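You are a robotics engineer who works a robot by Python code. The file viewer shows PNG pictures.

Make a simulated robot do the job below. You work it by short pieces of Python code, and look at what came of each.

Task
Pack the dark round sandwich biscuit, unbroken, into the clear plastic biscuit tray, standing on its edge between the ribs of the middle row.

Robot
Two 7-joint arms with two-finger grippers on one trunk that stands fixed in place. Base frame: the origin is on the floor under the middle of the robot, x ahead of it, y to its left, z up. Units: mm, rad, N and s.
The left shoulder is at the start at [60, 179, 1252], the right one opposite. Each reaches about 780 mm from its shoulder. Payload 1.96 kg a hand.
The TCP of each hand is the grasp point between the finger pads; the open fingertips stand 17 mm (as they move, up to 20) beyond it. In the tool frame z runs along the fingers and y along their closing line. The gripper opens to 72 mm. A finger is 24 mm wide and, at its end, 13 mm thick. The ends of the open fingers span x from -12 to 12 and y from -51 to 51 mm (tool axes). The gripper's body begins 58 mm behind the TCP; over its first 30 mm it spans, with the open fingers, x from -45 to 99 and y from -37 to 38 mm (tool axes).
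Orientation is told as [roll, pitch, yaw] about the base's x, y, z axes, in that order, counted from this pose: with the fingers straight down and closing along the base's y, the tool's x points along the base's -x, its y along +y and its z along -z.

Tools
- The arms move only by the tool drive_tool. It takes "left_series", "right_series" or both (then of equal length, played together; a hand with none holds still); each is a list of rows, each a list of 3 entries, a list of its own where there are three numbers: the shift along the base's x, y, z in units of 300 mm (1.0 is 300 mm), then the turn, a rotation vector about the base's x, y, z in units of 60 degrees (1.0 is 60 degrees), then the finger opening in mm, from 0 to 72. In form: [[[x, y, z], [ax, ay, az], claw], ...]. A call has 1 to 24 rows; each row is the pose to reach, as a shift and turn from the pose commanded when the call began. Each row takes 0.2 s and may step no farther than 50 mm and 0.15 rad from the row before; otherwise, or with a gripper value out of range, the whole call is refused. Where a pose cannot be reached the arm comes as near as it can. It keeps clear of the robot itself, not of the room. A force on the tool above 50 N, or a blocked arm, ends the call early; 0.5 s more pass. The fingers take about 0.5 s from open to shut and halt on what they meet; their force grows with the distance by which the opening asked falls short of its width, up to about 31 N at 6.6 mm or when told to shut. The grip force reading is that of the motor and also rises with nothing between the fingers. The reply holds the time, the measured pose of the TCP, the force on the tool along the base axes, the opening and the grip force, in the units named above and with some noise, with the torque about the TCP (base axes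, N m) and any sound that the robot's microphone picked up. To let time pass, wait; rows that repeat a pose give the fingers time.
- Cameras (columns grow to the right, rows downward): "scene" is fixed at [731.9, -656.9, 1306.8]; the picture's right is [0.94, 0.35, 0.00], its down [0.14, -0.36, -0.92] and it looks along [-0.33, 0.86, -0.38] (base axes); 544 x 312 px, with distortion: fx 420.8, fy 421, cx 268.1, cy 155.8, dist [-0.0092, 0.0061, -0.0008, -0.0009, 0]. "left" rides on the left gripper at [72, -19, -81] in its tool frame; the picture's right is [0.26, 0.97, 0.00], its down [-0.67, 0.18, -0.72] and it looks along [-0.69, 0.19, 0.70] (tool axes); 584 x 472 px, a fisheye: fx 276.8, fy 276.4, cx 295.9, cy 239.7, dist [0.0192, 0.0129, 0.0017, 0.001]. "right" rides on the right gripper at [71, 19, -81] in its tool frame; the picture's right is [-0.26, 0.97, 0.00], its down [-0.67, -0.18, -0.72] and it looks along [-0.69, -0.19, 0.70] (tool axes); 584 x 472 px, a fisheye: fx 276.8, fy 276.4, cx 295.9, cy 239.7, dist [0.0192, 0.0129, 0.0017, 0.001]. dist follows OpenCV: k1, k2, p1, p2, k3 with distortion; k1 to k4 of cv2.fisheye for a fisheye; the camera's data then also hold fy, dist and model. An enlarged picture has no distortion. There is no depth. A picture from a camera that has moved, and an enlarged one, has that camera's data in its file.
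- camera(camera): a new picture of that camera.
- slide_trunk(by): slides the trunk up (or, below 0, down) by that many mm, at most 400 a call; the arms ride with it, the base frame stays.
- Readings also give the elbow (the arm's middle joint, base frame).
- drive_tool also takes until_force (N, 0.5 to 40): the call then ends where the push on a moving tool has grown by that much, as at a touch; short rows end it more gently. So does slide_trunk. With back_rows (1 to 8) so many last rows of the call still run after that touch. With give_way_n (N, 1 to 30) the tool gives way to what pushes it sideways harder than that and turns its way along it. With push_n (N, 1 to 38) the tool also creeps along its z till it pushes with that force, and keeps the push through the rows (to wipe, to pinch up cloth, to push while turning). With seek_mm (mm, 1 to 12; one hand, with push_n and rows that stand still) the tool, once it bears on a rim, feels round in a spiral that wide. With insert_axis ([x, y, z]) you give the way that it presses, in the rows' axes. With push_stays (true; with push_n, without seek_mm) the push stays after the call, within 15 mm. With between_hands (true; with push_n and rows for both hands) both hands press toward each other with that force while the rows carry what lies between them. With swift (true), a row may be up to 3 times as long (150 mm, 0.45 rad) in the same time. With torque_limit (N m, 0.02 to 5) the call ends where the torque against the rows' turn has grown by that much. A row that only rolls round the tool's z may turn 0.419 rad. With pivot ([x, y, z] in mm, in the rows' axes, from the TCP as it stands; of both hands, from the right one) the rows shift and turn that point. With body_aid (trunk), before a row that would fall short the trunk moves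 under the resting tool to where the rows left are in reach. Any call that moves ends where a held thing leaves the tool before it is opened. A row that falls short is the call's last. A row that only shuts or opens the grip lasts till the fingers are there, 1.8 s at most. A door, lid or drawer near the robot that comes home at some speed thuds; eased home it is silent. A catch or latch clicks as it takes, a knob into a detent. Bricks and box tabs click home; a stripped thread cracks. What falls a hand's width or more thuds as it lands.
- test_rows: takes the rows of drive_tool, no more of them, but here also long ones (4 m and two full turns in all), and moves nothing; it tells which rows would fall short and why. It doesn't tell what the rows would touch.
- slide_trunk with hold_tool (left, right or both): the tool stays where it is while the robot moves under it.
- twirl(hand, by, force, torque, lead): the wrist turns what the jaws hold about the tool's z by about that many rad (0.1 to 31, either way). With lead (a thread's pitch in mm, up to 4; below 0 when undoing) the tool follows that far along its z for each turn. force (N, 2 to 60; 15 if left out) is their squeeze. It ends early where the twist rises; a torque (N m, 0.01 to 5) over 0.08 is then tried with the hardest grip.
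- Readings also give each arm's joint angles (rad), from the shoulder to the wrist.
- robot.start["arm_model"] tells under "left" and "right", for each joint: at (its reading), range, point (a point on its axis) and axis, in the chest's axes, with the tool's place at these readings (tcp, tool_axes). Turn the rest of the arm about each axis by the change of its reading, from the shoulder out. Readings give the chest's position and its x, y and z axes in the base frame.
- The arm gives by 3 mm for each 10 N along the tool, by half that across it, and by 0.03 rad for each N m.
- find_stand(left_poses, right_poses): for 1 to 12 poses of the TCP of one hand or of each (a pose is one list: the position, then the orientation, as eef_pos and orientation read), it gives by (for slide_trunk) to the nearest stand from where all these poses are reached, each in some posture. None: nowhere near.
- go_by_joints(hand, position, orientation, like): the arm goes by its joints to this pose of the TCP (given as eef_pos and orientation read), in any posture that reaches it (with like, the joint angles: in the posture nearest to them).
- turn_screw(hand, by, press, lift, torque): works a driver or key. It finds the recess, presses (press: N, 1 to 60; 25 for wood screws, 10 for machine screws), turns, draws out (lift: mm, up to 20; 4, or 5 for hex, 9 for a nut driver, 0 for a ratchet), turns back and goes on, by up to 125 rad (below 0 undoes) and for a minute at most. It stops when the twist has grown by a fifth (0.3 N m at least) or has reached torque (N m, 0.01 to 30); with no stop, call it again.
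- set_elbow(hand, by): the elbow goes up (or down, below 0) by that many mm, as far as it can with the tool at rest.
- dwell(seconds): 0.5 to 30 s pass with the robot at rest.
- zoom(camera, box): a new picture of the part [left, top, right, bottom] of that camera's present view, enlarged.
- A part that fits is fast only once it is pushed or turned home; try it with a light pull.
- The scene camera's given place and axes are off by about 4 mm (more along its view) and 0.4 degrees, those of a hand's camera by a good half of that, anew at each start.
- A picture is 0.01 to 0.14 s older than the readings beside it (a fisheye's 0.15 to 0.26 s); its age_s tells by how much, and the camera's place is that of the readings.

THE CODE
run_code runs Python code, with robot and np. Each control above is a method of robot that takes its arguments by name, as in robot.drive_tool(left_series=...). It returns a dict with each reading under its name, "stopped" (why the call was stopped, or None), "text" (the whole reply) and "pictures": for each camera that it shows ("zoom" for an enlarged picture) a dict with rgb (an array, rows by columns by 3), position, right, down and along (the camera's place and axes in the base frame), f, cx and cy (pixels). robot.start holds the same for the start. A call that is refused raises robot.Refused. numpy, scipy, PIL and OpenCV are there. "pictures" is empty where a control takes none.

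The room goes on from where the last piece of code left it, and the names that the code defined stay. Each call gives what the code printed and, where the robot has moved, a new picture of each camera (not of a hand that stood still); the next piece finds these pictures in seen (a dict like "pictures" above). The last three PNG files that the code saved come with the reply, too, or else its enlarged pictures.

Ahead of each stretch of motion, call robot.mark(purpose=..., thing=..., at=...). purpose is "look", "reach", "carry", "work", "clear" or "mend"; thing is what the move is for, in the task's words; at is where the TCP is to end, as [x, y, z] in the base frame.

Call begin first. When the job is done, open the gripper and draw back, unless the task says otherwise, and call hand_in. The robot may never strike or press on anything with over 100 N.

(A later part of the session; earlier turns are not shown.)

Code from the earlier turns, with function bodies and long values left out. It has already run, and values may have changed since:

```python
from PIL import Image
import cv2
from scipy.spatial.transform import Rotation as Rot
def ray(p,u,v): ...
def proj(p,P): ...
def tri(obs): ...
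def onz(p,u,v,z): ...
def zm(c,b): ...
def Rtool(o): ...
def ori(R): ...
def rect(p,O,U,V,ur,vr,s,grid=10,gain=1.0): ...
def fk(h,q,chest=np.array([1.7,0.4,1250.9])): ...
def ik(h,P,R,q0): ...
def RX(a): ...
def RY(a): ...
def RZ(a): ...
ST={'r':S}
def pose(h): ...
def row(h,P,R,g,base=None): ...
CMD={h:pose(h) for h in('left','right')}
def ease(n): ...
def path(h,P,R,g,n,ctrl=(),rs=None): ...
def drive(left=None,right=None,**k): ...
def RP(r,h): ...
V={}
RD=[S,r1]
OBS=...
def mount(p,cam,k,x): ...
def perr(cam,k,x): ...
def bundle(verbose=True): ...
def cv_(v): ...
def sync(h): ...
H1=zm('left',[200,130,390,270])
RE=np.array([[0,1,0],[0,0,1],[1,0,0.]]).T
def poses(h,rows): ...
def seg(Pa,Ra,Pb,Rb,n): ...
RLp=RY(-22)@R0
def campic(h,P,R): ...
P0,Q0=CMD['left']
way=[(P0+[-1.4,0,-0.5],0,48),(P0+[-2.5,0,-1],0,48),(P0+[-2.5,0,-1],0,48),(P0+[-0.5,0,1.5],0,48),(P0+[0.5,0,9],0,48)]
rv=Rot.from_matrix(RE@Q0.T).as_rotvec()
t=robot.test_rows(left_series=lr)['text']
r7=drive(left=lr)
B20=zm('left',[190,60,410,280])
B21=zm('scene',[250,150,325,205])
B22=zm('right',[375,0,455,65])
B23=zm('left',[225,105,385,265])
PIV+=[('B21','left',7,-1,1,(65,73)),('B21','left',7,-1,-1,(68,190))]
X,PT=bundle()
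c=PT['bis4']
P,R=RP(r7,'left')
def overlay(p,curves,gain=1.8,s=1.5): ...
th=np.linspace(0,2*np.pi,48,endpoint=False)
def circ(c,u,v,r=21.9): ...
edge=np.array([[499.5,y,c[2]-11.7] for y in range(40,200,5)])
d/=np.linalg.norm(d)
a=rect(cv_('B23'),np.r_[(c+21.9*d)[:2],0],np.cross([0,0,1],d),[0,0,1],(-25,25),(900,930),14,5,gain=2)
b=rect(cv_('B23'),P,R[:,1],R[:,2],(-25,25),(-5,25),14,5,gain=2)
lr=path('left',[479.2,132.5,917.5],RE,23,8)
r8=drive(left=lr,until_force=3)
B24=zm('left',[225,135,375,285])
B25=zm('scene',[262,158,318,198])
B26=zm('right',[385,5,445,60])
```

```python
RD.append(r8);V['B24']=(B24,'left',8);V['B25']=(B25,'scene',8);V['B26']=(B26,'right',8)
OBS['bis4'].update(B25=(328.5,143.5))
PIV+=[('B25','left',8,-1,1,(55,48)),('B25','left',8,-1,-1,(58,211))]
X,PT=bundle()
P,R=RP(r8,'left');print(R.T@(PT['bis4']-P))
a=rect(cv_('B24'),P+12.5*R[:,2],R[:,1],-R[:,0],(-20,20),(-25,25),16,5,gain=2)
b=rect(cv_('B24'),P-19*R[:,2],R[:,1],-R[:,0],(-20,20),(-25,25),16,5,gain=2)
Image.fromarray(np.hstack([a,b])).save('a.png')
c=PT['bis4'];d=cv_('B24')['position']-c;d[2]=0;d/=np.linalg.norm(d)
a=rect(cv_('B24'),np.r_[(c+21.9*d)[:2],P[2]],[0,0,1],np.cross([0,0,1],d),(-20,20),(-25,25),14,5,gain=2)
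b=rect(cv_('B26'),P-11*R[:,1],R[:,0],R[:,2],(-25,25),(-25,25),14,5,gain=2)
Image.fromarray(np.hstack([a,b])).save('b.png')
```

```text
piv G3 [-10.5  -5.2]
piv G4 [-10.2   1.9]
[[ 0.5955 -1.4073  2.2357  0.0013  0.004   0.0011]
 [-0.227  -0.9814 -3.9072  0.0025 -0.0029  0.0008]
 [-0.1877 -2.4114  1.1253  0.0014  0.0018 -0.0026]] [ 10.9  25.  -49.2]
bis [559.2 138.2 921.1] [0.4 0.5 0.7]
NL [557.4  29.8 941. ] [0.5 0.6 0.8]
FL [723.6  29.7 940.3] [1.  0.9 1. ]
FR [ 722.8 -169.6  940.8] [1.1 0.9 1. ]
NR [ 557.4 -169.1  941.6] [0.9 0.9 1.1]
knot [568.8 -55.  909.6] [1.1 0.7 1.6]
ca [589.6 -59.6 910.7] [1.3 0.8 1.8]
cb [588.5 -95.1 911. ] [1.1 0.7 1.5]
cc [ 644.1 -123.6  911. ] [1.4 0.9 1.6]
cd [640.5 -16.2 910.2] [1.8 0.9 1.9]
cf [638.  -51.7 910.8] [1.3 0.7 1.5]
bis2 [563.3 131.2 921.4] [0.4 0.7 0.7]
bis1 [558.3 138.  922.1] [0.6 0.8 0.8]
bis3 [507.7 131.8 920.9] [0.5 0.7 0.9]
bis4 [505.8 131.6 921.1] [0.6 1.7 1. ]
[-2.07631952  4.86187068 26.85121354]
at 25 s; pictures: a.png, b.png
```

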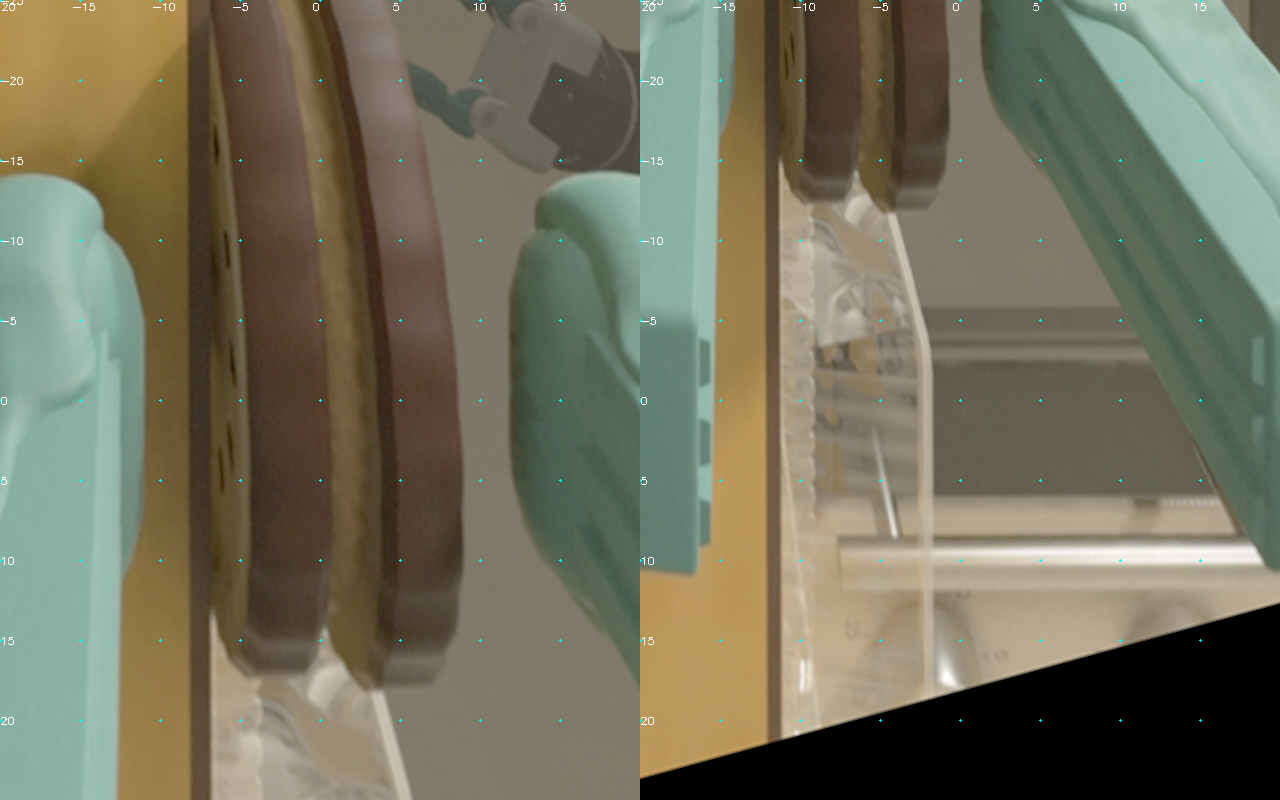

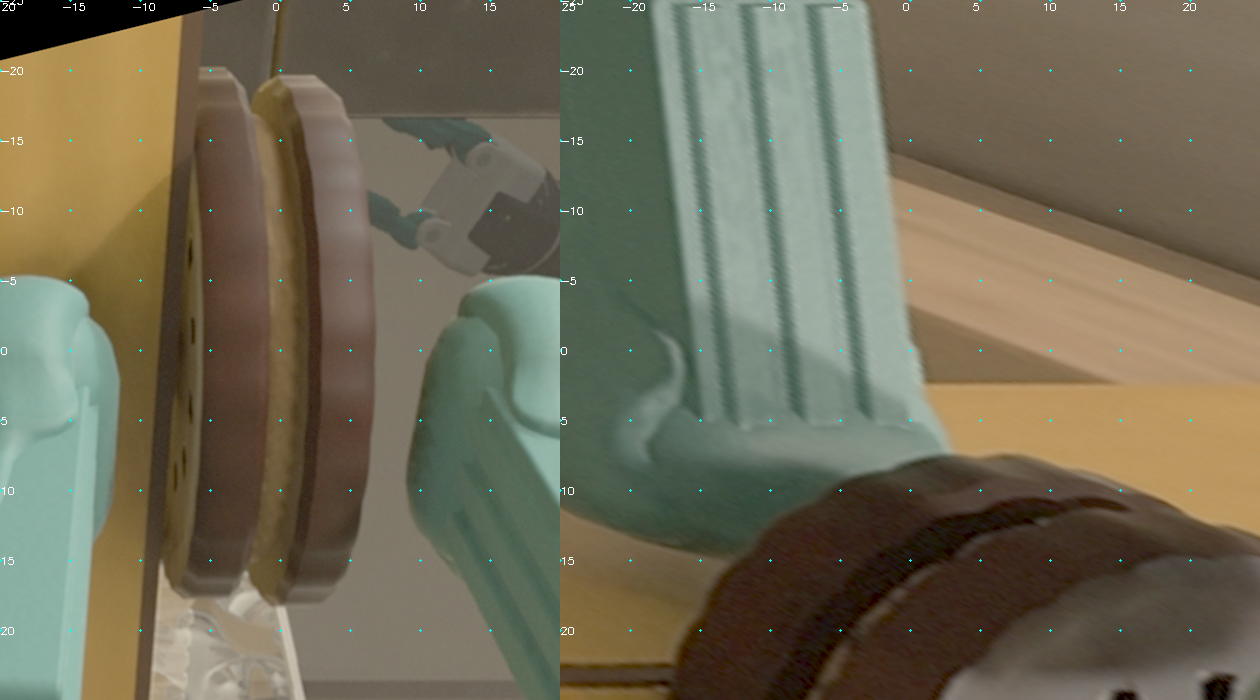

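```python
sync('left')
robot.mark(purpose='reach',thing='dark round sandwich biscuit',at=[479.7,132.7,916.9])
d=[0.8/300,-1.0/300,0.6/300]
r9=drive(left=[[d,[0,0,0],g] for g in (23,10.2,10.2,10.2,10.2)])
B27=zm('left',[225,135,375,285]);B28=zm('scene',[262,158,318,198]);B29=zm('right',[385,5,445,60])
```

```text
clock: 26.6
left_eef_pos: [479.1, 131.8, 917.1]
left_orientation: [1.569, 0.005, -1.57]
left_wrist_force: [0.0, -0.3, 0.7]
left_mean force: [0.29, 0.02, 0.1]
left_moment: [0.0, -0.05, 0.02]
left_grip_width: 12.0
left_finger_force: 4.4
left_joint angles: [-0.749, 1.627, -0.365, 1.847, 0.707, -1.573, -1.082]
left_elbow: [264.6, 3.6, 1204.0]
right_eef_pos: [439.0, -192.2, 1110.1]
right_orientation: [0.526, -0.348, 0.003]
right_wrist_force: [0.1, -0.4, 0.0]
right_mean force: [0.12, -0.06, -0.21]
right_moment: [0.0, -0.01, 0.0]
right_grip_width: 34.6
right_finger_force: 0.1
right_joint angles: [0.606, 0.361, 0.309, 2.157, 0.853, 0.688, -1.11]
right_elbow: [170.1, -243.8, 1493.6]
left joints allow a turn about the tool's z of: [1.222, -5.585]
trunk travel left (down, up): [-797.0, 193.0]
chest position: [1.9, -2.2, 1252.7]
chest axes: [[1.0, 0.0, -0.0017], [0.0, 1.0, 0.0008], [0.0017, -0.0008, 1.0]]
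at 27 s; pictures: scene, left, 085_zoom.png, 086_zoom.png, 087_zoom.png
```

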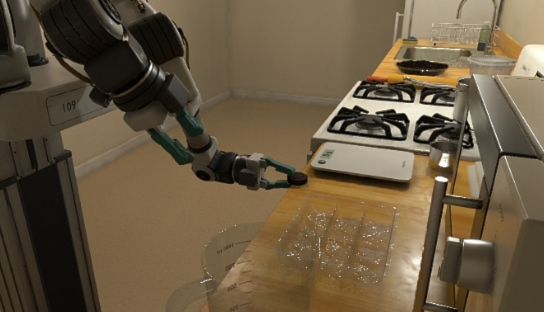

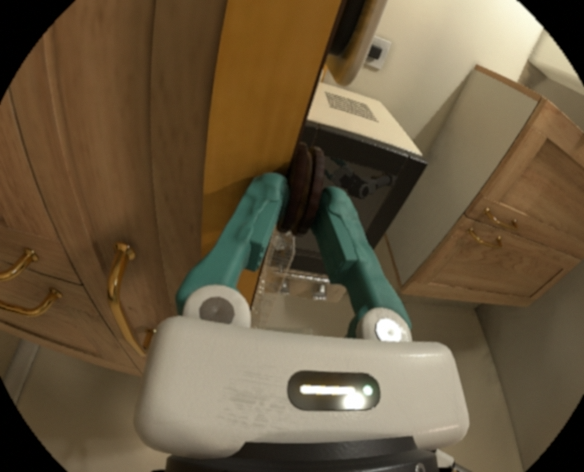

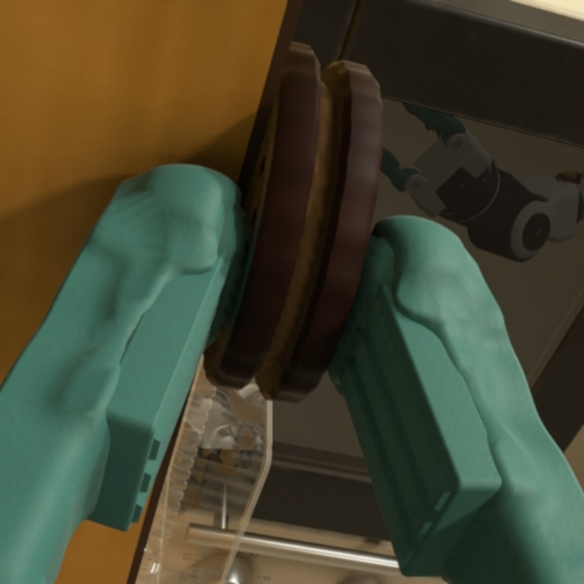

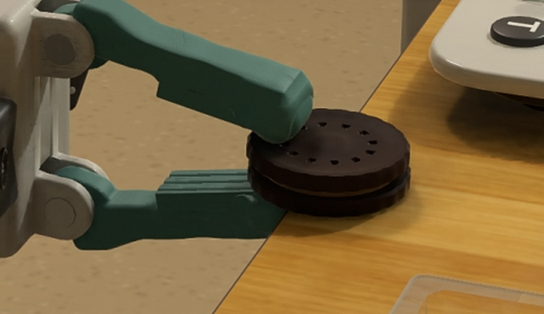

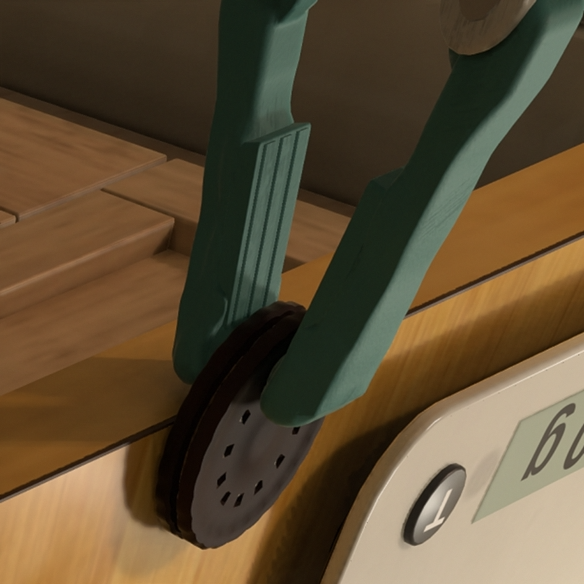

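```python
sync('left')
robot.mark(purpose='carry',thing='dark round sandwich biscuit',at=[630,-40,958])
r10=drive(left=path('left',CMD['left'][0]+[-0.3,0,5],CMD['left'][1],10.2,4))
B30=zm('left',[225,135,375,285]);B31=zm('scene',[262,158,318,198]);B32=zm('right',[385,5,445,60])
```

```text
clock: 27.8
left_eef_pos: [479.6, 130.9, 920.9]
left_orientation: [1.569, 0.005, -1.57]
left_wrist_force: [0.3, -0.1, 0.1]
left_moment: [0.01, 0.0, -0.04]
left_grip_width: 12.0
left_finger_force: 4.5
left_joint angles: [-0.754, 1.609, -0.367, 1.868, 0.705, -1.571, -1.08]
left_elbow: [263.6, 6.3, 1208.8]
right_eef_pos: [439.0, -192.1, 1110.1]
right_orientation: [0.526, -0.348, 0.003]
right_wrist_force: [1.1, 0.1, -0.3]
right_moment: [-0.03, 0.01, -0.01]
right_grip_width: 34.6
right_finger_force: 0.2
right_joint angles: [0.606, 0.361, 0.309, 2.157, 0.853, 0.688, -1.11]
right_elbow: [170.1, -243.8, 1493.6]
left joints allow a turn about the tool's z of: [1.222, -5.76]
trunk travel left (down, up): [-797.0, 193.0]
chest position: [1.9, -2.2, 1252.7]
chest axes: [[1.0, 0.0, -0.0017], [0.0, 1.0, 0.0008], [0.0017, -0.0008, 1.0]]
at 28 s; pictures: scene, left, 090_zoom.png, 091_zoom.png, 092_zoom.png
```

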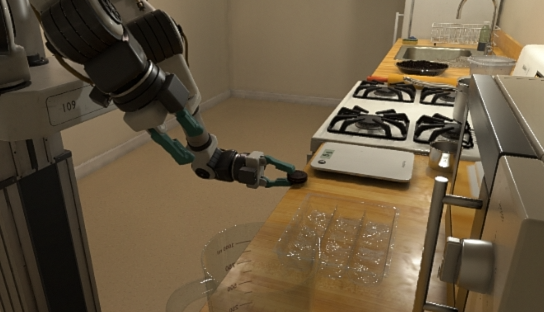

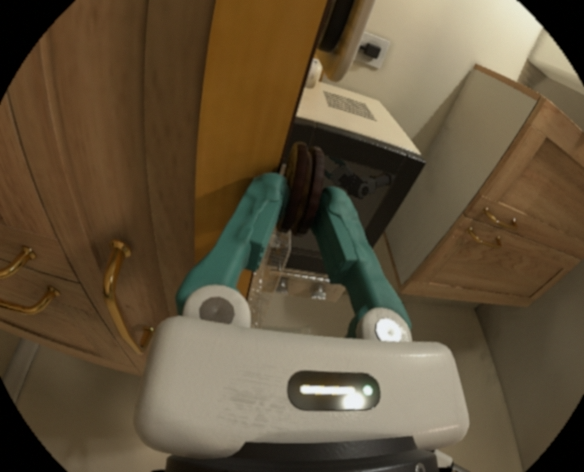

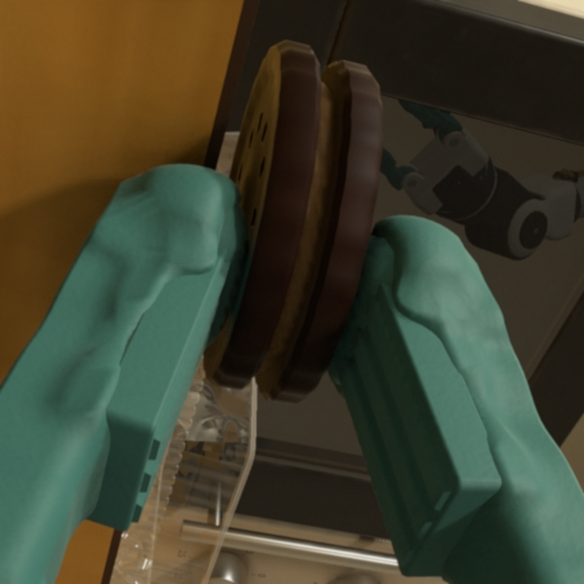

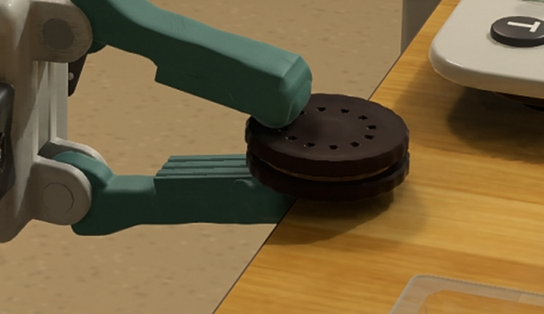

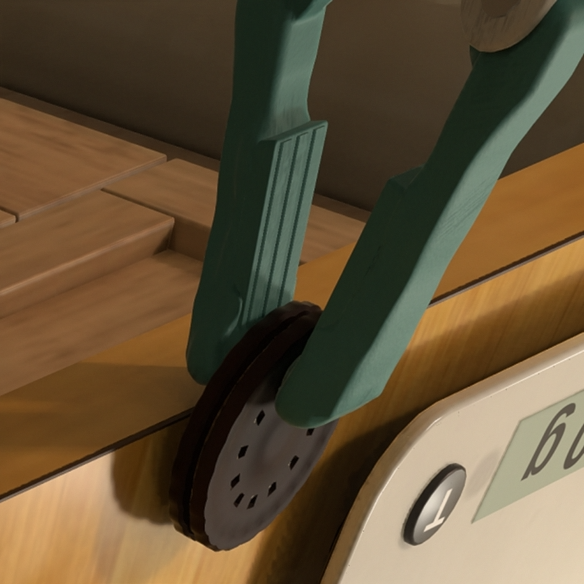

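```python
def enh(im,k=3,s=12):
    f=im.astype(np.float32);b=cv2.GaussianBlur(f,(0,0),s);return np.clip(b+k*(f-b),0,255).astype(np.uint8)
a=rect(cv_('H1'),[0,21,0],[1,0,0],[0,0,-1],(555,700),(-950,-895),8,5)
b=rect(cv_('T5'),[0,21,0],[1,0,0],[0,0,-1],(555,700),(-950,-895),8,5)
Image.fromarray(enh(np.vstack([a,b]),2)).save('a.png')
T7=zm('right',[275,95,375,195]);V['T7']=(T7,'right',8)
a=rect(cv_('T4'),[0,0,911],[0,1,0],[1,0,0],(-120,35),(600,685),7,10)
b=rect(cv_('T7'),[0,0,911],[0,1,0],[1,0,0],(-120,35),(600,685),7,10)
Image.fromarray(enh(np.vstack([a,b]),2.5)).save('b.png')
Image.fromarray(enh(cv2.resize(H1['rgb'][230:510,150:480],None,fx=3,fy=3,interpolation=cv2.INTER_CUBIC),2.5)).save('c.png')
```

```text
at 28 s; pictures: a.png, b.png, c.png
```

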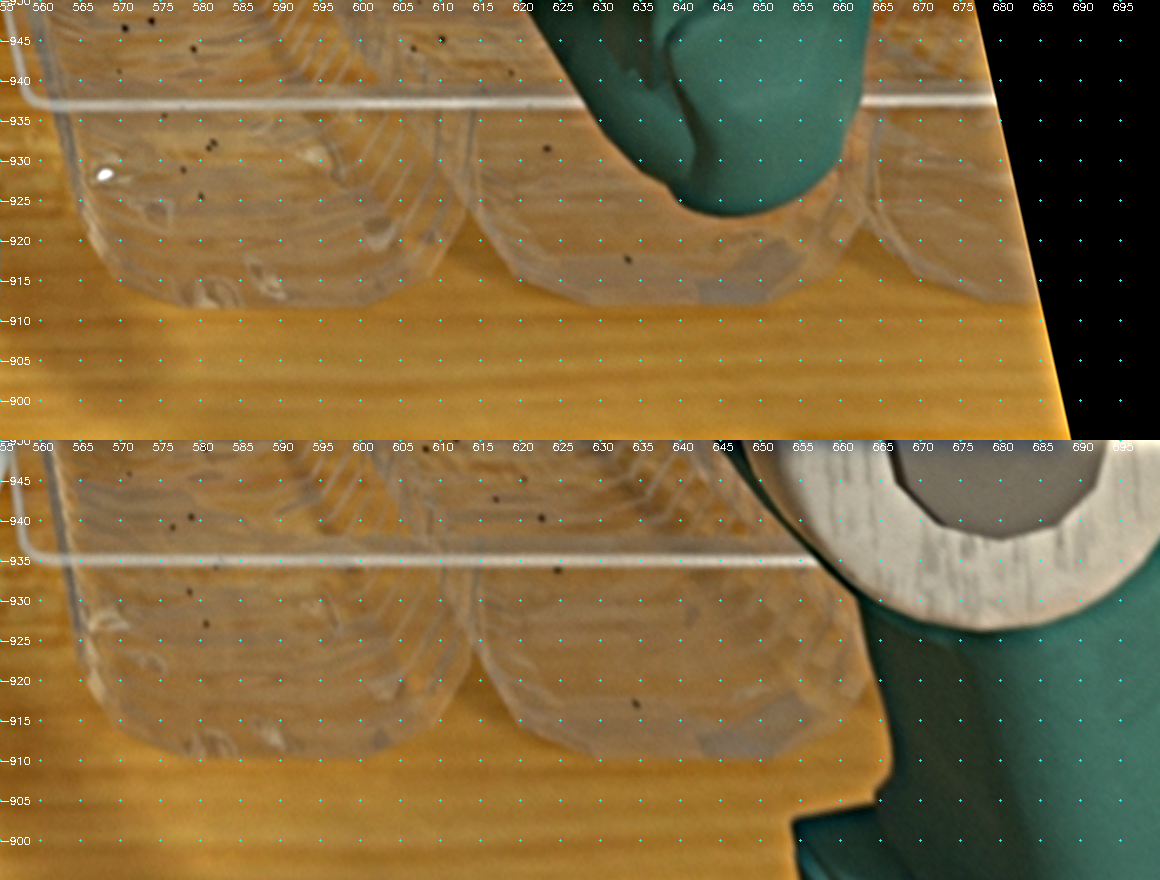

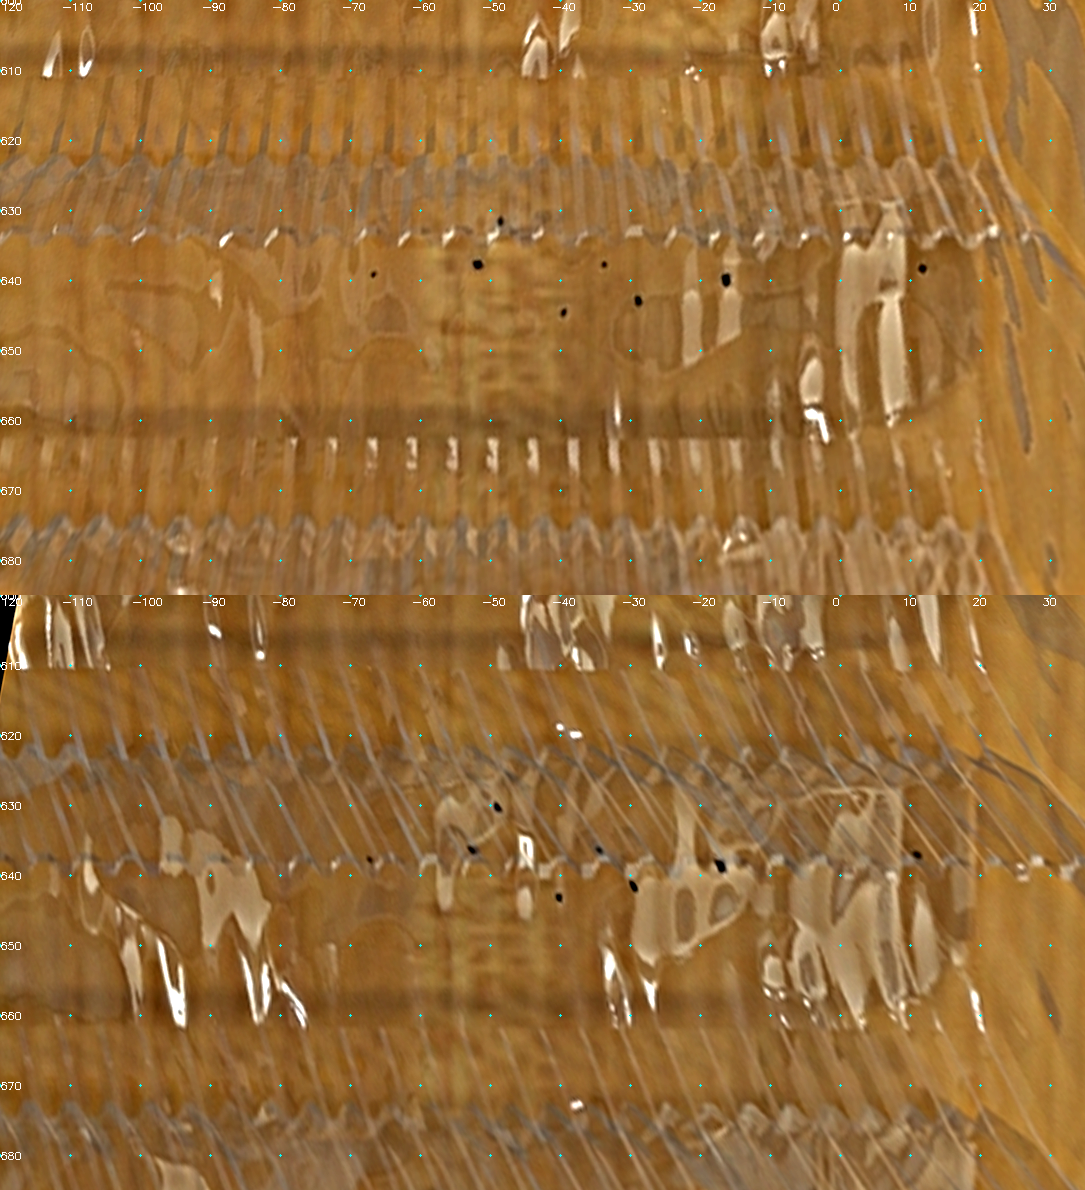

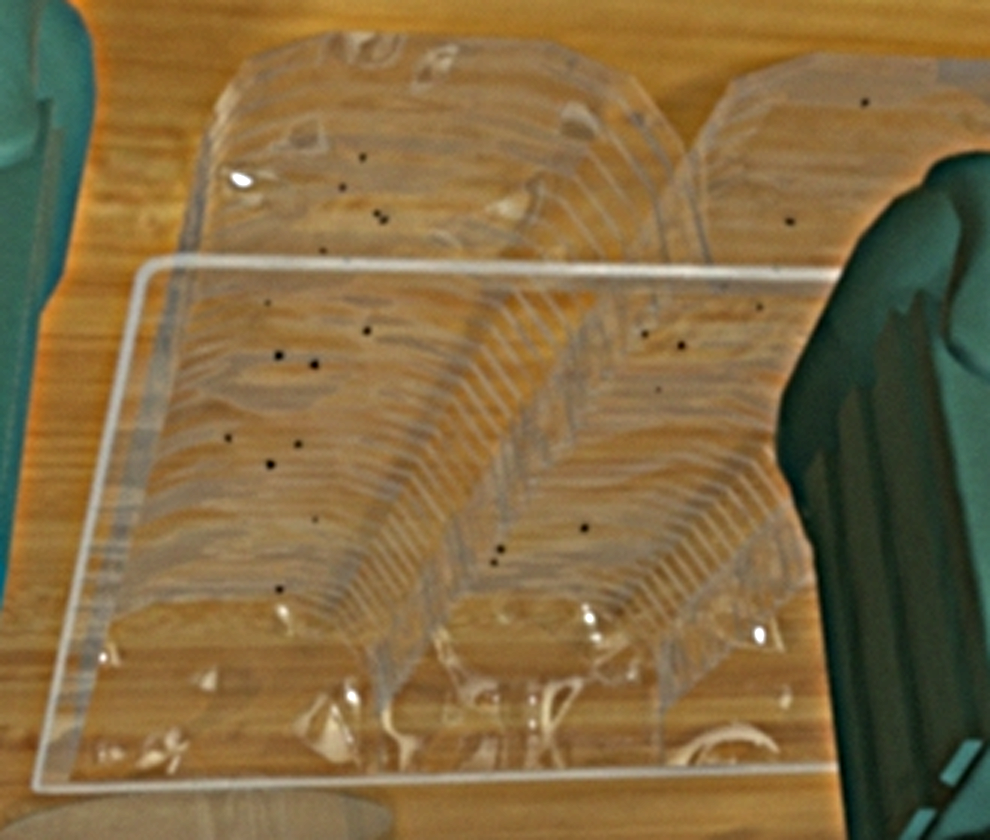

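```python
sync('left');P0,Q0=CMD['left']
bt=np.array([-0.3,0,26.7])
A=P0+Q0@bt;Bc=A+[4,0,75];Cc=np.array([625,-15,1010.]);D=np.array([640,-40,972.])
rv=Rot.from_matrix(RLp@Q0.T).as_rotvec()
body=np.array([[x,y,z] for x in(-45,0,50,99) for y in(-38,38) for z in(-58,-100)]+[[x,y,z] for x in(-55,55) for y in(-55,55) for z in(-120,-200)]+[[x,s*y,z] for x in(-12,12) for s in(-1,1) for y,z in((14,20),(23,12),(30,-20),(36,-50))])
def boxd(p,lo,hi):return np.linalg.norm(np.maximum(0,np.maximum(np.array(lo)-p,p-np.array(hi))),axis=1).min()
lr=[];ok=True
for s in ease(22):
    c=(1-s)**3*A+3*s*(1-s)**2*Bc+3*s*s*(1-s)*Cc+s**3*D
    u=np.clip((s-0.06)/0.92,0,1);sr=0.5*u+0.5*u*u*(3-2*u)
    R=Rot.from_rotvec(rv*sr).as_matrix()@Q0;p=c-R@bt
    lr.append(row('left',p,R,10.2,CMD['left']))
    pts=np.vstack([p+body@R.T,circ(c+6*R[:,1],R[:,0],R[:,2]),circ(c-6*R[:,1],R[:,0],R[:,2])])
    ds=[boxd(pts,[500,-400,0],[900,400,910.5]),boxd(pts,[520,178,900],[760,380,942]),boxd(pts,[557,-170,900],[724,30,942])]
    print(c.round(),round(sr,2),np.round(ds,1))
    if s>0.12 and min(ds)<7: ok=False
t=robot.test_rows(left_series=lr+[row('left',np.array([640,-40,931])-RLp@bt,RLp,10.2,CMD['left'])])['text'];print(t,ok)
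assert ok and 'every row' in t
robot.mark(purpose='carry',thing='dark round sandwich biscuit',at=list(np.array([640,-40,933])-RLp@bt))
r11=drive(left=lr)
C1=zm('left',[215,100,385,270]);C2=zm('scene',[305,165,385,250]);C3=zm('right',[290,105,370,185])
```

```text
[506. 131. 922.] 0.0 [ 0.3 27.4 90.7]
[507. 130. 926.] 0.0 [ 1.4 27.5 90.4]
[508. 130. 932.] 0.0 [ 7.  28.1 89.2]
[510. 127. 939.] 0.02 [ 7.9 29.7 86.4]
[513. 124. 947.] 0.05 [14.2 33.3 81.3]
[518. 118. 956.] 0.09 [22.6 39.7 74.2]
[525. 109. 964.] 0.15 [31.4 50.  65.8]
[534.  98. 972.] 0.22 [40.2 63.2 57.4]
[545.  85. 979.] 0.29 [48.6 77.8 49.2]
[557.  71. 985.] 0.38 [56.4 93.  40.6]
[569.  55. 989.] 0.47 [ 58.7 105.7  37.3]
[582.  38. 991.] 0.57 [ 59.8 115.6  32.3]
[594.  23. 992.] 0.65 [ 59.8 128.7  28.3]
[605.   8. 992.] 0.74 [ 58.9 143.1  27.4]
[615.  -5. 990.] 0.81 [ 57.  157.   25.5]
[623. -16. 988.] 0.87 [ 54.4 169.   22.9]
[629. -24. 984.] 0.92 [ 51.4 178.6  19.9]
[634. -31. 981.] 0.96 [ 48.  185.5  16.5]
[637. -35. 977.] 0.98 [ 44.8 190.   13.3]
[639. -38. 975.] 1.0 [ 42.2 192.7  10.7]
[640. -40. 973.] 1.0 [ 40.3 193.5   8.8]
[640. -40. 972.] 1.0 [ 39.6 193.7   8.1]
every row is in reach True
Traceback (most recent call last):
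  File "code33", line 21, in <module>
    r11=drive(left=lr)
  File "code8", line 18, in drive
    r=robot.drive_tool(**kw,**k);ST['r']=r;LOG.append(r)
Refused: row 10 steps farther than a row can; nothing moved
at 28 s; pictures: scene
```

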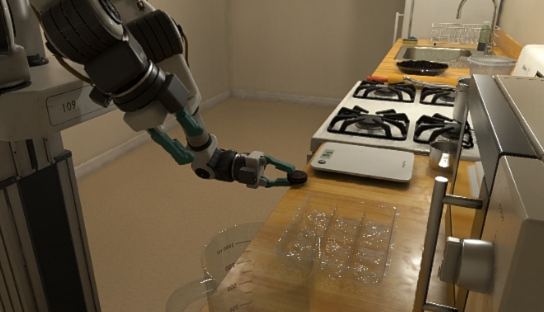

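```python
w=np.array([0,0,0,0.15,0.4,0.65,0.85]+[1]*11+[0.9,0.75,0.55,0.35,0.2,0.05]);srs=np.cumsum(w)/w.sum()
print(np.linalg.norm(rv)/w.sum())
lr=[];ok=True
for s,sr in zip(ease(24),srs):
    c=(1-s)**3*A+3*s*(1-s)**2*(A+[0,0,80])+3*s*s*(1-s)*Cc+s**3*D
    R=Rot.from_rotvec(rv*sr).as_matrix()@Q0;p=c-R@bt
    lr.append(row('left',p,R,10.2,CMD['left']))
    pts=np.vstack([p+body@R.T,circ(c+6*R[:,1],R[:,0],R[:,2]),circ(c-6*R[:,1],R[:,0],R[:,2])])
    ds=[boxd(pts,[500,-400,0],[900,400,910.5]),boxd(pts,[520,178,900],[760,380,942]),boxd(pts,[557,-170,900],[724,30,942])]
    if s<0.2:print(c.round(1),np.round(ds,1))
    if s>0.12 and min(ds)<7: ok=False
t=robot.test_rows(left_series=lr)['text'];print(t,ok)
assert ok and 'every row' in t
robot.mark(purpose='carry',thing='dark round sandwich biscuit',at=list(np.array([640,-40,933])-RLp@bt))
r11=drive(left=lr)
C1=zm('left',[215,100,385,270]);C2=zm('scene',[305,165,385,250]);C3=zm('right',[290,105,370,185])
```

```text
0.11931736324700615
[506.3 130.6 922.1] [ 0.4 27.4 90.8]
[506.4 130.5 925.5] [ 1.  27.5 90.6]
[506.9 129.8 930.8] [ 6.2 28.  89.8]
[508.2 128.3 937.5] [ 7.9 29.1 87.9]
[510.5 125.5 945.1] [12.8 31.8 84.2]
[514.1 121.  953.3] [20.1 36.4 78.6]
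every row is in reach True
clock: 33.1
left_eef_pos: [629.5, -37.7, 997.0]
left_orientation: [-0.006, -0.385, 0.006]
left_wrist_force: [0.9, 1.2, -0.7]
left_moment: [-0.02, 0.04, -0.02]
left_grip_width: 12.0
left_finger_force: 4.8
left_joint angles: [-0.183, 1.237, 0.456, 0.984, 2.293, -0.724, -2.286]
left_elbow: [316.5, 115.8, 1311.3]
right_eef_pos: [439.0, -192.2, 1110.1]
right_orientation: [0.526, -0.348, 0.003]
right_wrist_force: [0.4, 0.3, 0.4]
right_moment: [0.01, -0.02, -0.01]
right_grip_width: 34.6
right_finger_force: 0.1
right_joint angles: [0.607, 0.36, 0.309, 2.161, 0.853, 0.688, -1.112]
right_elbow: [169.1, -238.7, 1492.1]
left joints allow a turn about the tool's z of: [0.698, -5.411]
trunk travel left (down, up): [-797.0, 193.0]
chest position: [3.7, -1.6, 1251.4]
chest axes: [[1.0, 0.0, -0.0023], [0.0, 1.0, 0.0008], [0.0023, -0.0008, 1.0]]
at 33 s; pictures: scene, left, 100_zoom.png, 101_zoom.png, 102_zoom.png
```

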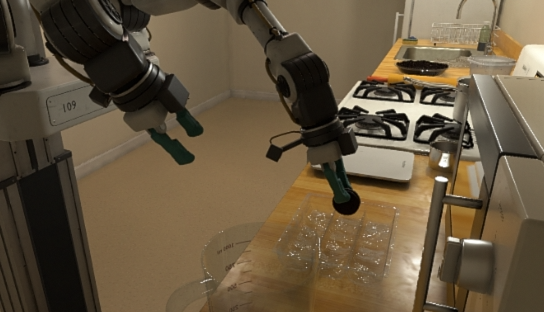

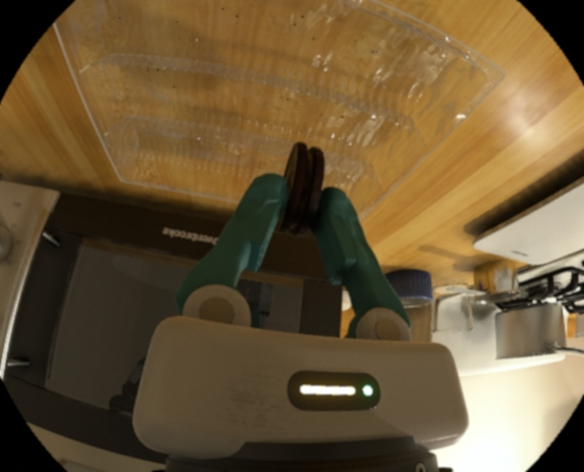

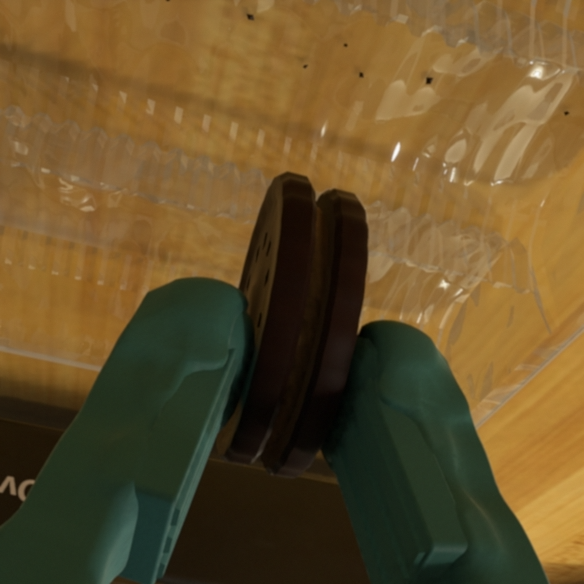

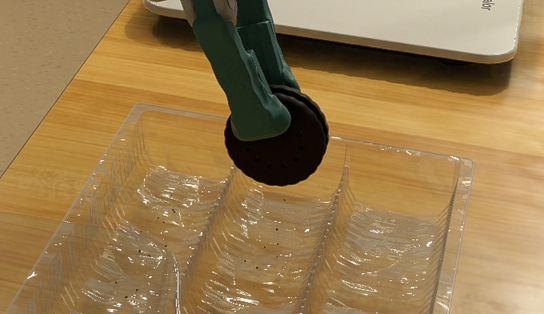

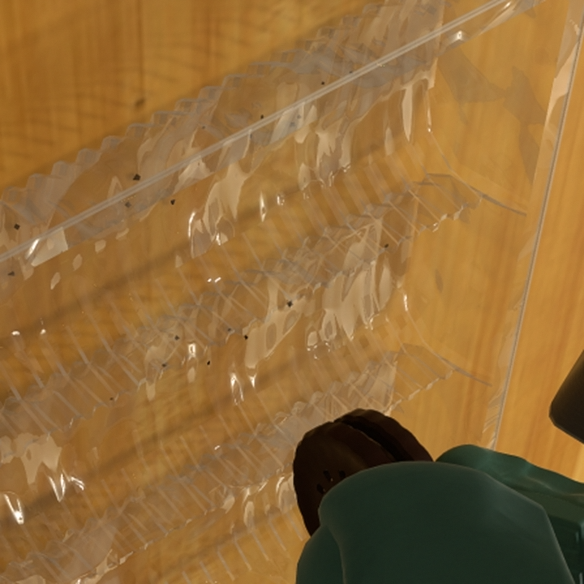

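```python
RD.append(r11);k=len(RD)-1
V['C1']=(C1,'left',k);V['C2']=(C2,'scene',k);V['C3']=(C3,'right',k);V['LF']=(seen['left'],'left',k)
OBS['cf']['C1']=(250,17);OBS['cd']['C1']=(429,81);OBS['cd']['C3']=(290,304);OBS['ca']['C3']=(137,177) if False else OBS['ca']['T4']
del OBS['ca']['C3']
OBS['knot']['C3']=(139,102)
OBS['NL']['C2']=(136,101);OBS['FL']['C2']=(475,158)
OBS['NL']['LF']=(506,72);OBS['FR']['LF']=(121,181)
X,PT=bundle()
P,R=RP(r11,'left');c=P+R@bt;print(c)
a=rect(cv_('C2'),[0,c[1]-6,0],[1,0,0],[0,0,-1],(605,675),(-1005,-940),9,5,gain=2.2)
Image.fromarray(a).save('a.png')
a=rect(cv_('LF'),[0,0,940.8],[0,1,0],[1,0,0],(-180,40),(550,730),5,10)
Image.fromarray(enh(a,2.5)).save('b.png')
Image.fromarray(overlay(cv_('C1'),[circ(c+6*R[:,1],R[:,0],R[:,2]),circ(c-6*R[:,1],R[:,0],R[:,2])])).save('c.png')
```

```text
NL LF [2.1 3.5]
piv G3 [-9.4 -5.8]
piv G4 [-8.4  2.4]
[[-0.1753 -0.6445  2.881   0.0022  0.0048  0.0018]
 [-0.3209 -0.625  -3.3989  0.0032 -0.0039  0.0021]
 [-0.2389 -2.3243  1.1952  0.0021  0.0013 -0.0017]] [ 10.8  24.9 -49.2]
bis [559.  138.  921.3] [0.4 0.5 0.7]
NL [557.1  29.6 940.9] [0.5 0.5 0.7]
FL [723.   29.5 940.3] [0.8 0.8 0.9]
FR [ 722.2 -169.7  940.5] [1.1 0.7 1. ]
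NR [ 557.  -169.   941.4] [0.9 0.9 1.1]
knot [568.5 -55.1 909.2] [0.8 0.5 1.1]
ca [589.2 -59.6 910.6] [1.3 0.8 1.7]
cb [588.1 -95.1 910.9] [1.  0.6 1.4]
cc [ 643.5 -123.6  910.9] [1.4 0.8 1.6]
cd [639.6 -16.2 910.6] [1.  0.5 1.1]
cf [637.2 -51.7 910.9] [1.2 0.5 1.4]
bis2 [563.1 130.9 921.5] [0.4 0.6 0.7]
bis1 [558.2 137.6 922.2] [0.6 0.7 0.8]
bis3 [507.6 131.5 921.1] [0.5 0.7 0.9]
bis4 [505.7 131.4 921.2] [0.6 1.6 1. ]
[639.80606368 -37.7983648  972.36759501]
at 33 s; pictures: a.png, b.png, c.png
```

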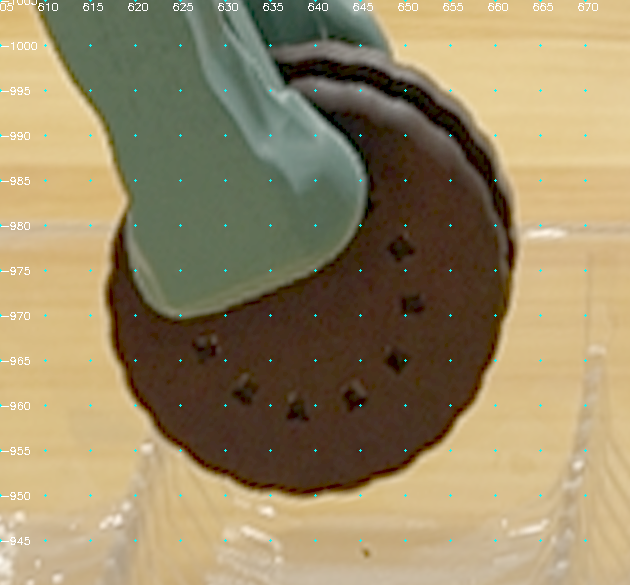

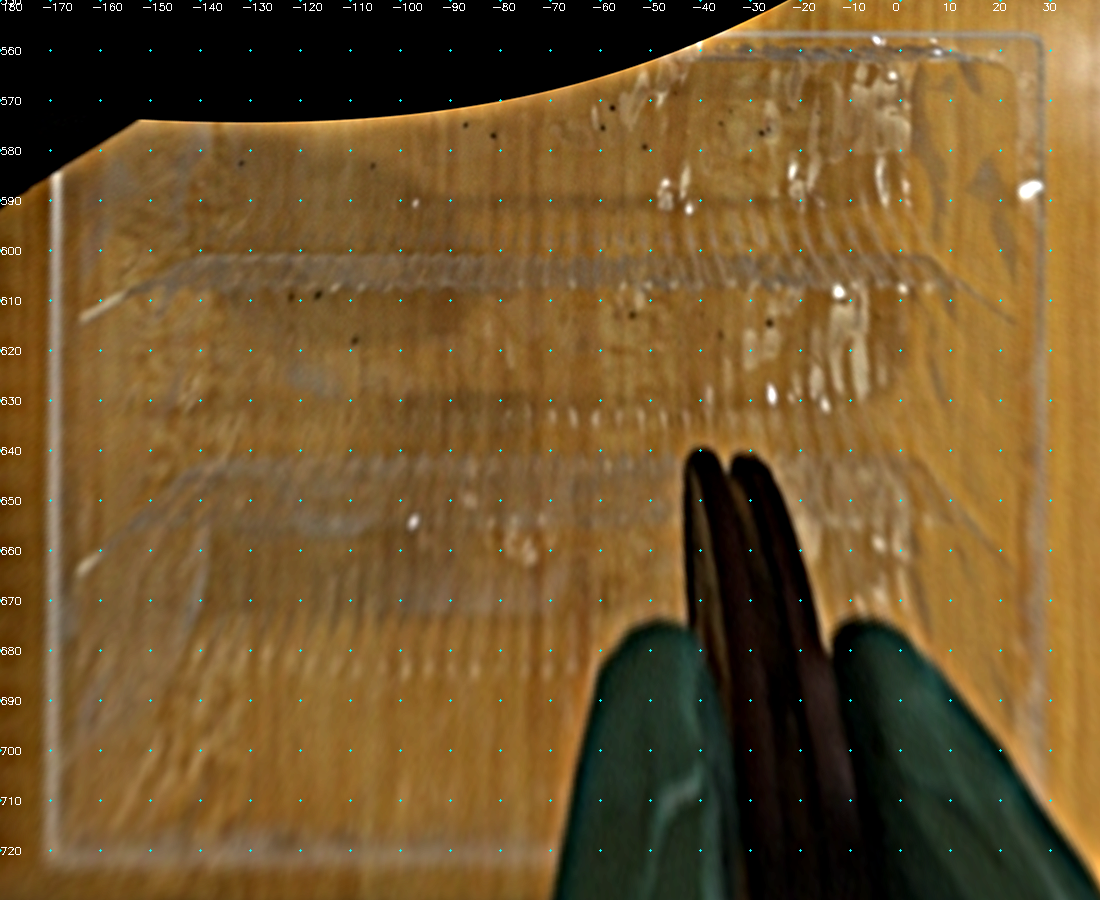

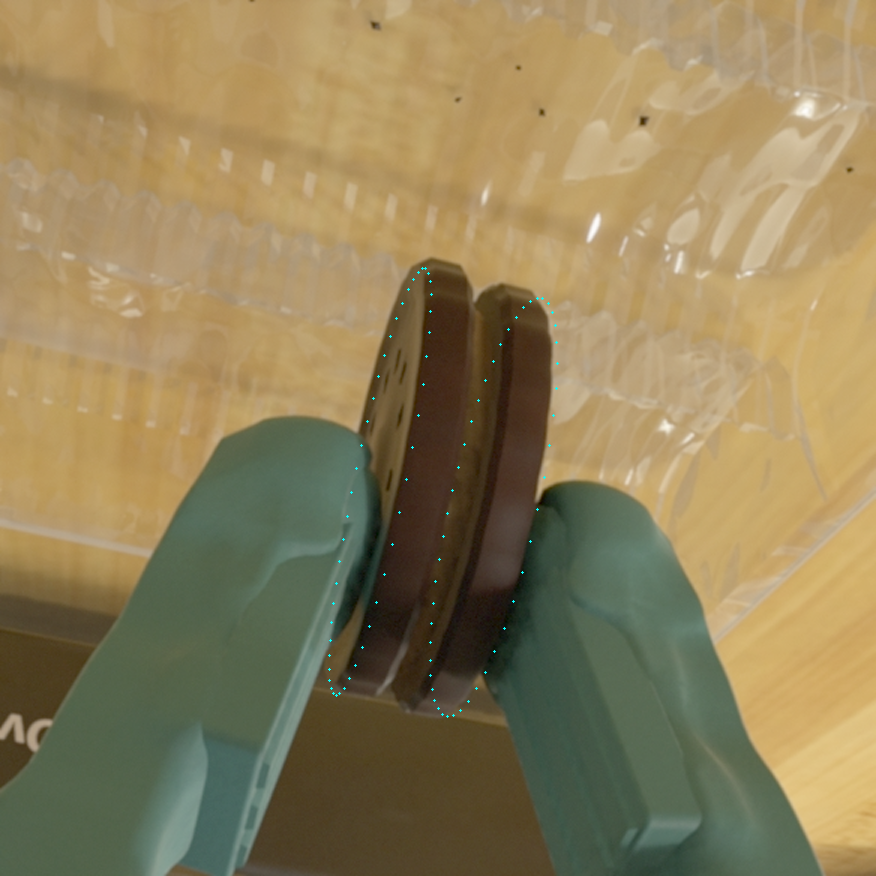

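```python
sync('left');P0,Q0=CMD['left']
tgt=P0+[0.8,0,-40.5]
robot.mark(purpose='carry',thing='dark round sandwich biscuit',at=list(tgt))
r12=drive(left=path('left',tgt,RLp,10.2,13,ctrl=[P0+[0.8,0,-28]]),until_force=2)
C4=zm('left',[215,100,385,270]);C5=zm('scene',[312,195,376,255]);C6=zm('right',[290,105,370,185])
```

```text
clock: 36.0
left_eef_pos: [628.6, -39.9, 957.5]
left_orientation: [0.004, -0.38, 0.002]
left_wrist_force: [1.0, 0.0, 1.0]
left_moment: [0.05, 0.01, 0.01]
left_grip_width: 12.0
left_finger_force: 4.6
left_joint angles: [-0.206, 1.347, 0.445, 0.902, 2.262, -0.703, -2.278]
left_elbow: [322.9, 107.7, 1280.4]
right_eef_pos: [439.0, -192.2, 1110.1]
right_orientation: [0.526, -0.348, 0.003]
right_wrist_force: [0.3, -0.6, 0.2]
right_moment: [0.02, 0.01, 0.0]
right_grip_width: 34.6
right_finger_force: 0.0
right_joint angles: [0.607, 0.36, 0.309, 2.161, 0.853, 0.688, -1.112]
right_elbow: [169.1, -238.7, 1492.1]
left joints allow a turn about the tool's z of: [0.698, -5.411]
trunk travel left (down, up): [-797.0, 193.0]
chest position: [3.7, -1.6, 1251.4]
chest axes: [[1.0, 0.0, -0.0023], [0.0, 1.0, 0.0008], [0.0023, -0.0008, 1.0]]
at 36 s; pictures: scene, left, 105_zoom.png, 106_zoom.png, 107_zoom.png
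```

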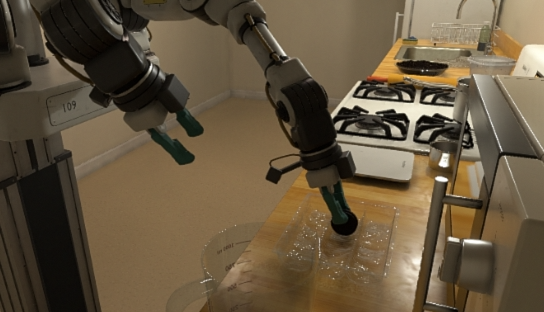

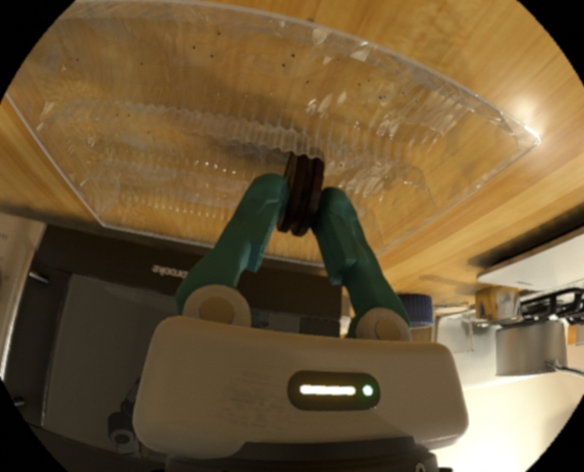

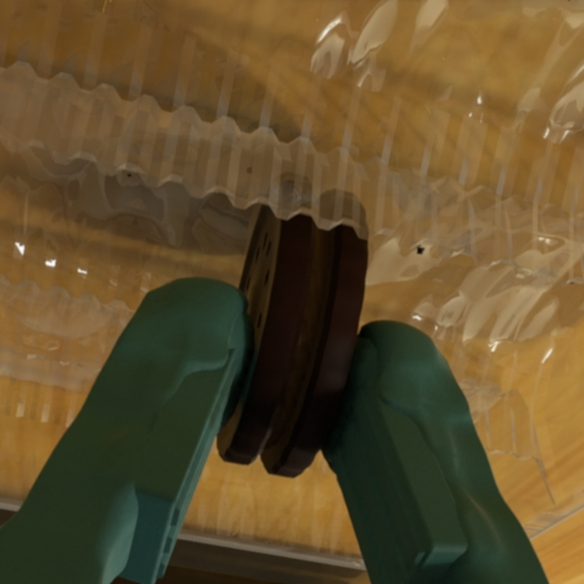

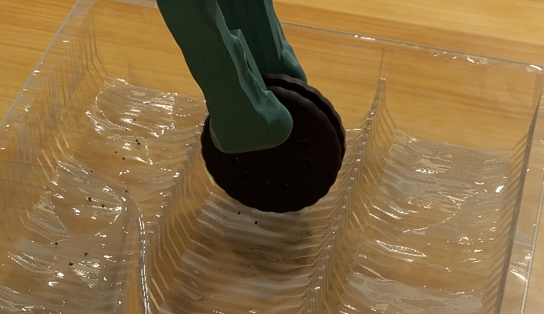

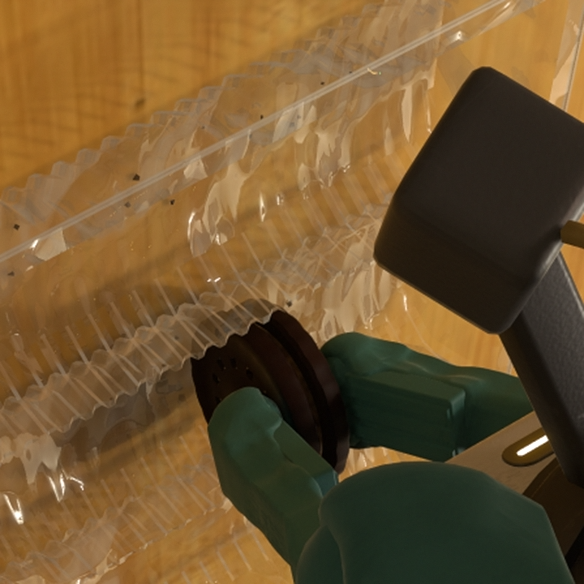

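```python
r13=robot.dwell(seconds=0.5);ST['r']=r13
print({k:v for k,v in r13.items() if k.startswith('left')})
C7=zm('left',[215,100,385,270]);C8=zm('scene',[312,195,376,255])
P,R=RP(r13,'left');c=P+R@bt;print(c)
a=rect(mount(C8,'scene',0,X),[0,c[1]-6,0],[1,0,0],[0,0,-1],(605,675),(-965,-900),9,5,gain=2.2)
Image.fromarray(a).save('a.png')
g=lambda p:(255*(p['rgb'][150:500,190:400]/255.)**0.5).astype(np.uint8)
Image.fromarray(cv2.resize(np.hstack([g(C1),g(C7)]),None,fx=2.5,fy=2.5,interpolation=cv2.INTER_CUBIC)).save('b.png')
```

```text
{'left_eef_pos': [628.6, -40.0, 957.4], 'left_orientation': [0.004, -0.382, 0.002], 'left_wrist_force': [0.7, 0.4, 1.1], 'left_mean force': [0.06, 0.22, 0.78], 'left_moment': [-0.01, -0.01, 0.01], 'left_grip_width': 12.0, 'left_finger_force': 4.1, 'left_joint angles': [-0.208, 1.347, 0.445, 0.901, 2.262, -0.703, -2.278], 'left_elbow': [322.9, 107.7, 1280.4]}
[638.83120998 -39.87273762 932.73654228]
at 37 s; pictures: scene, a.png, b.png
```

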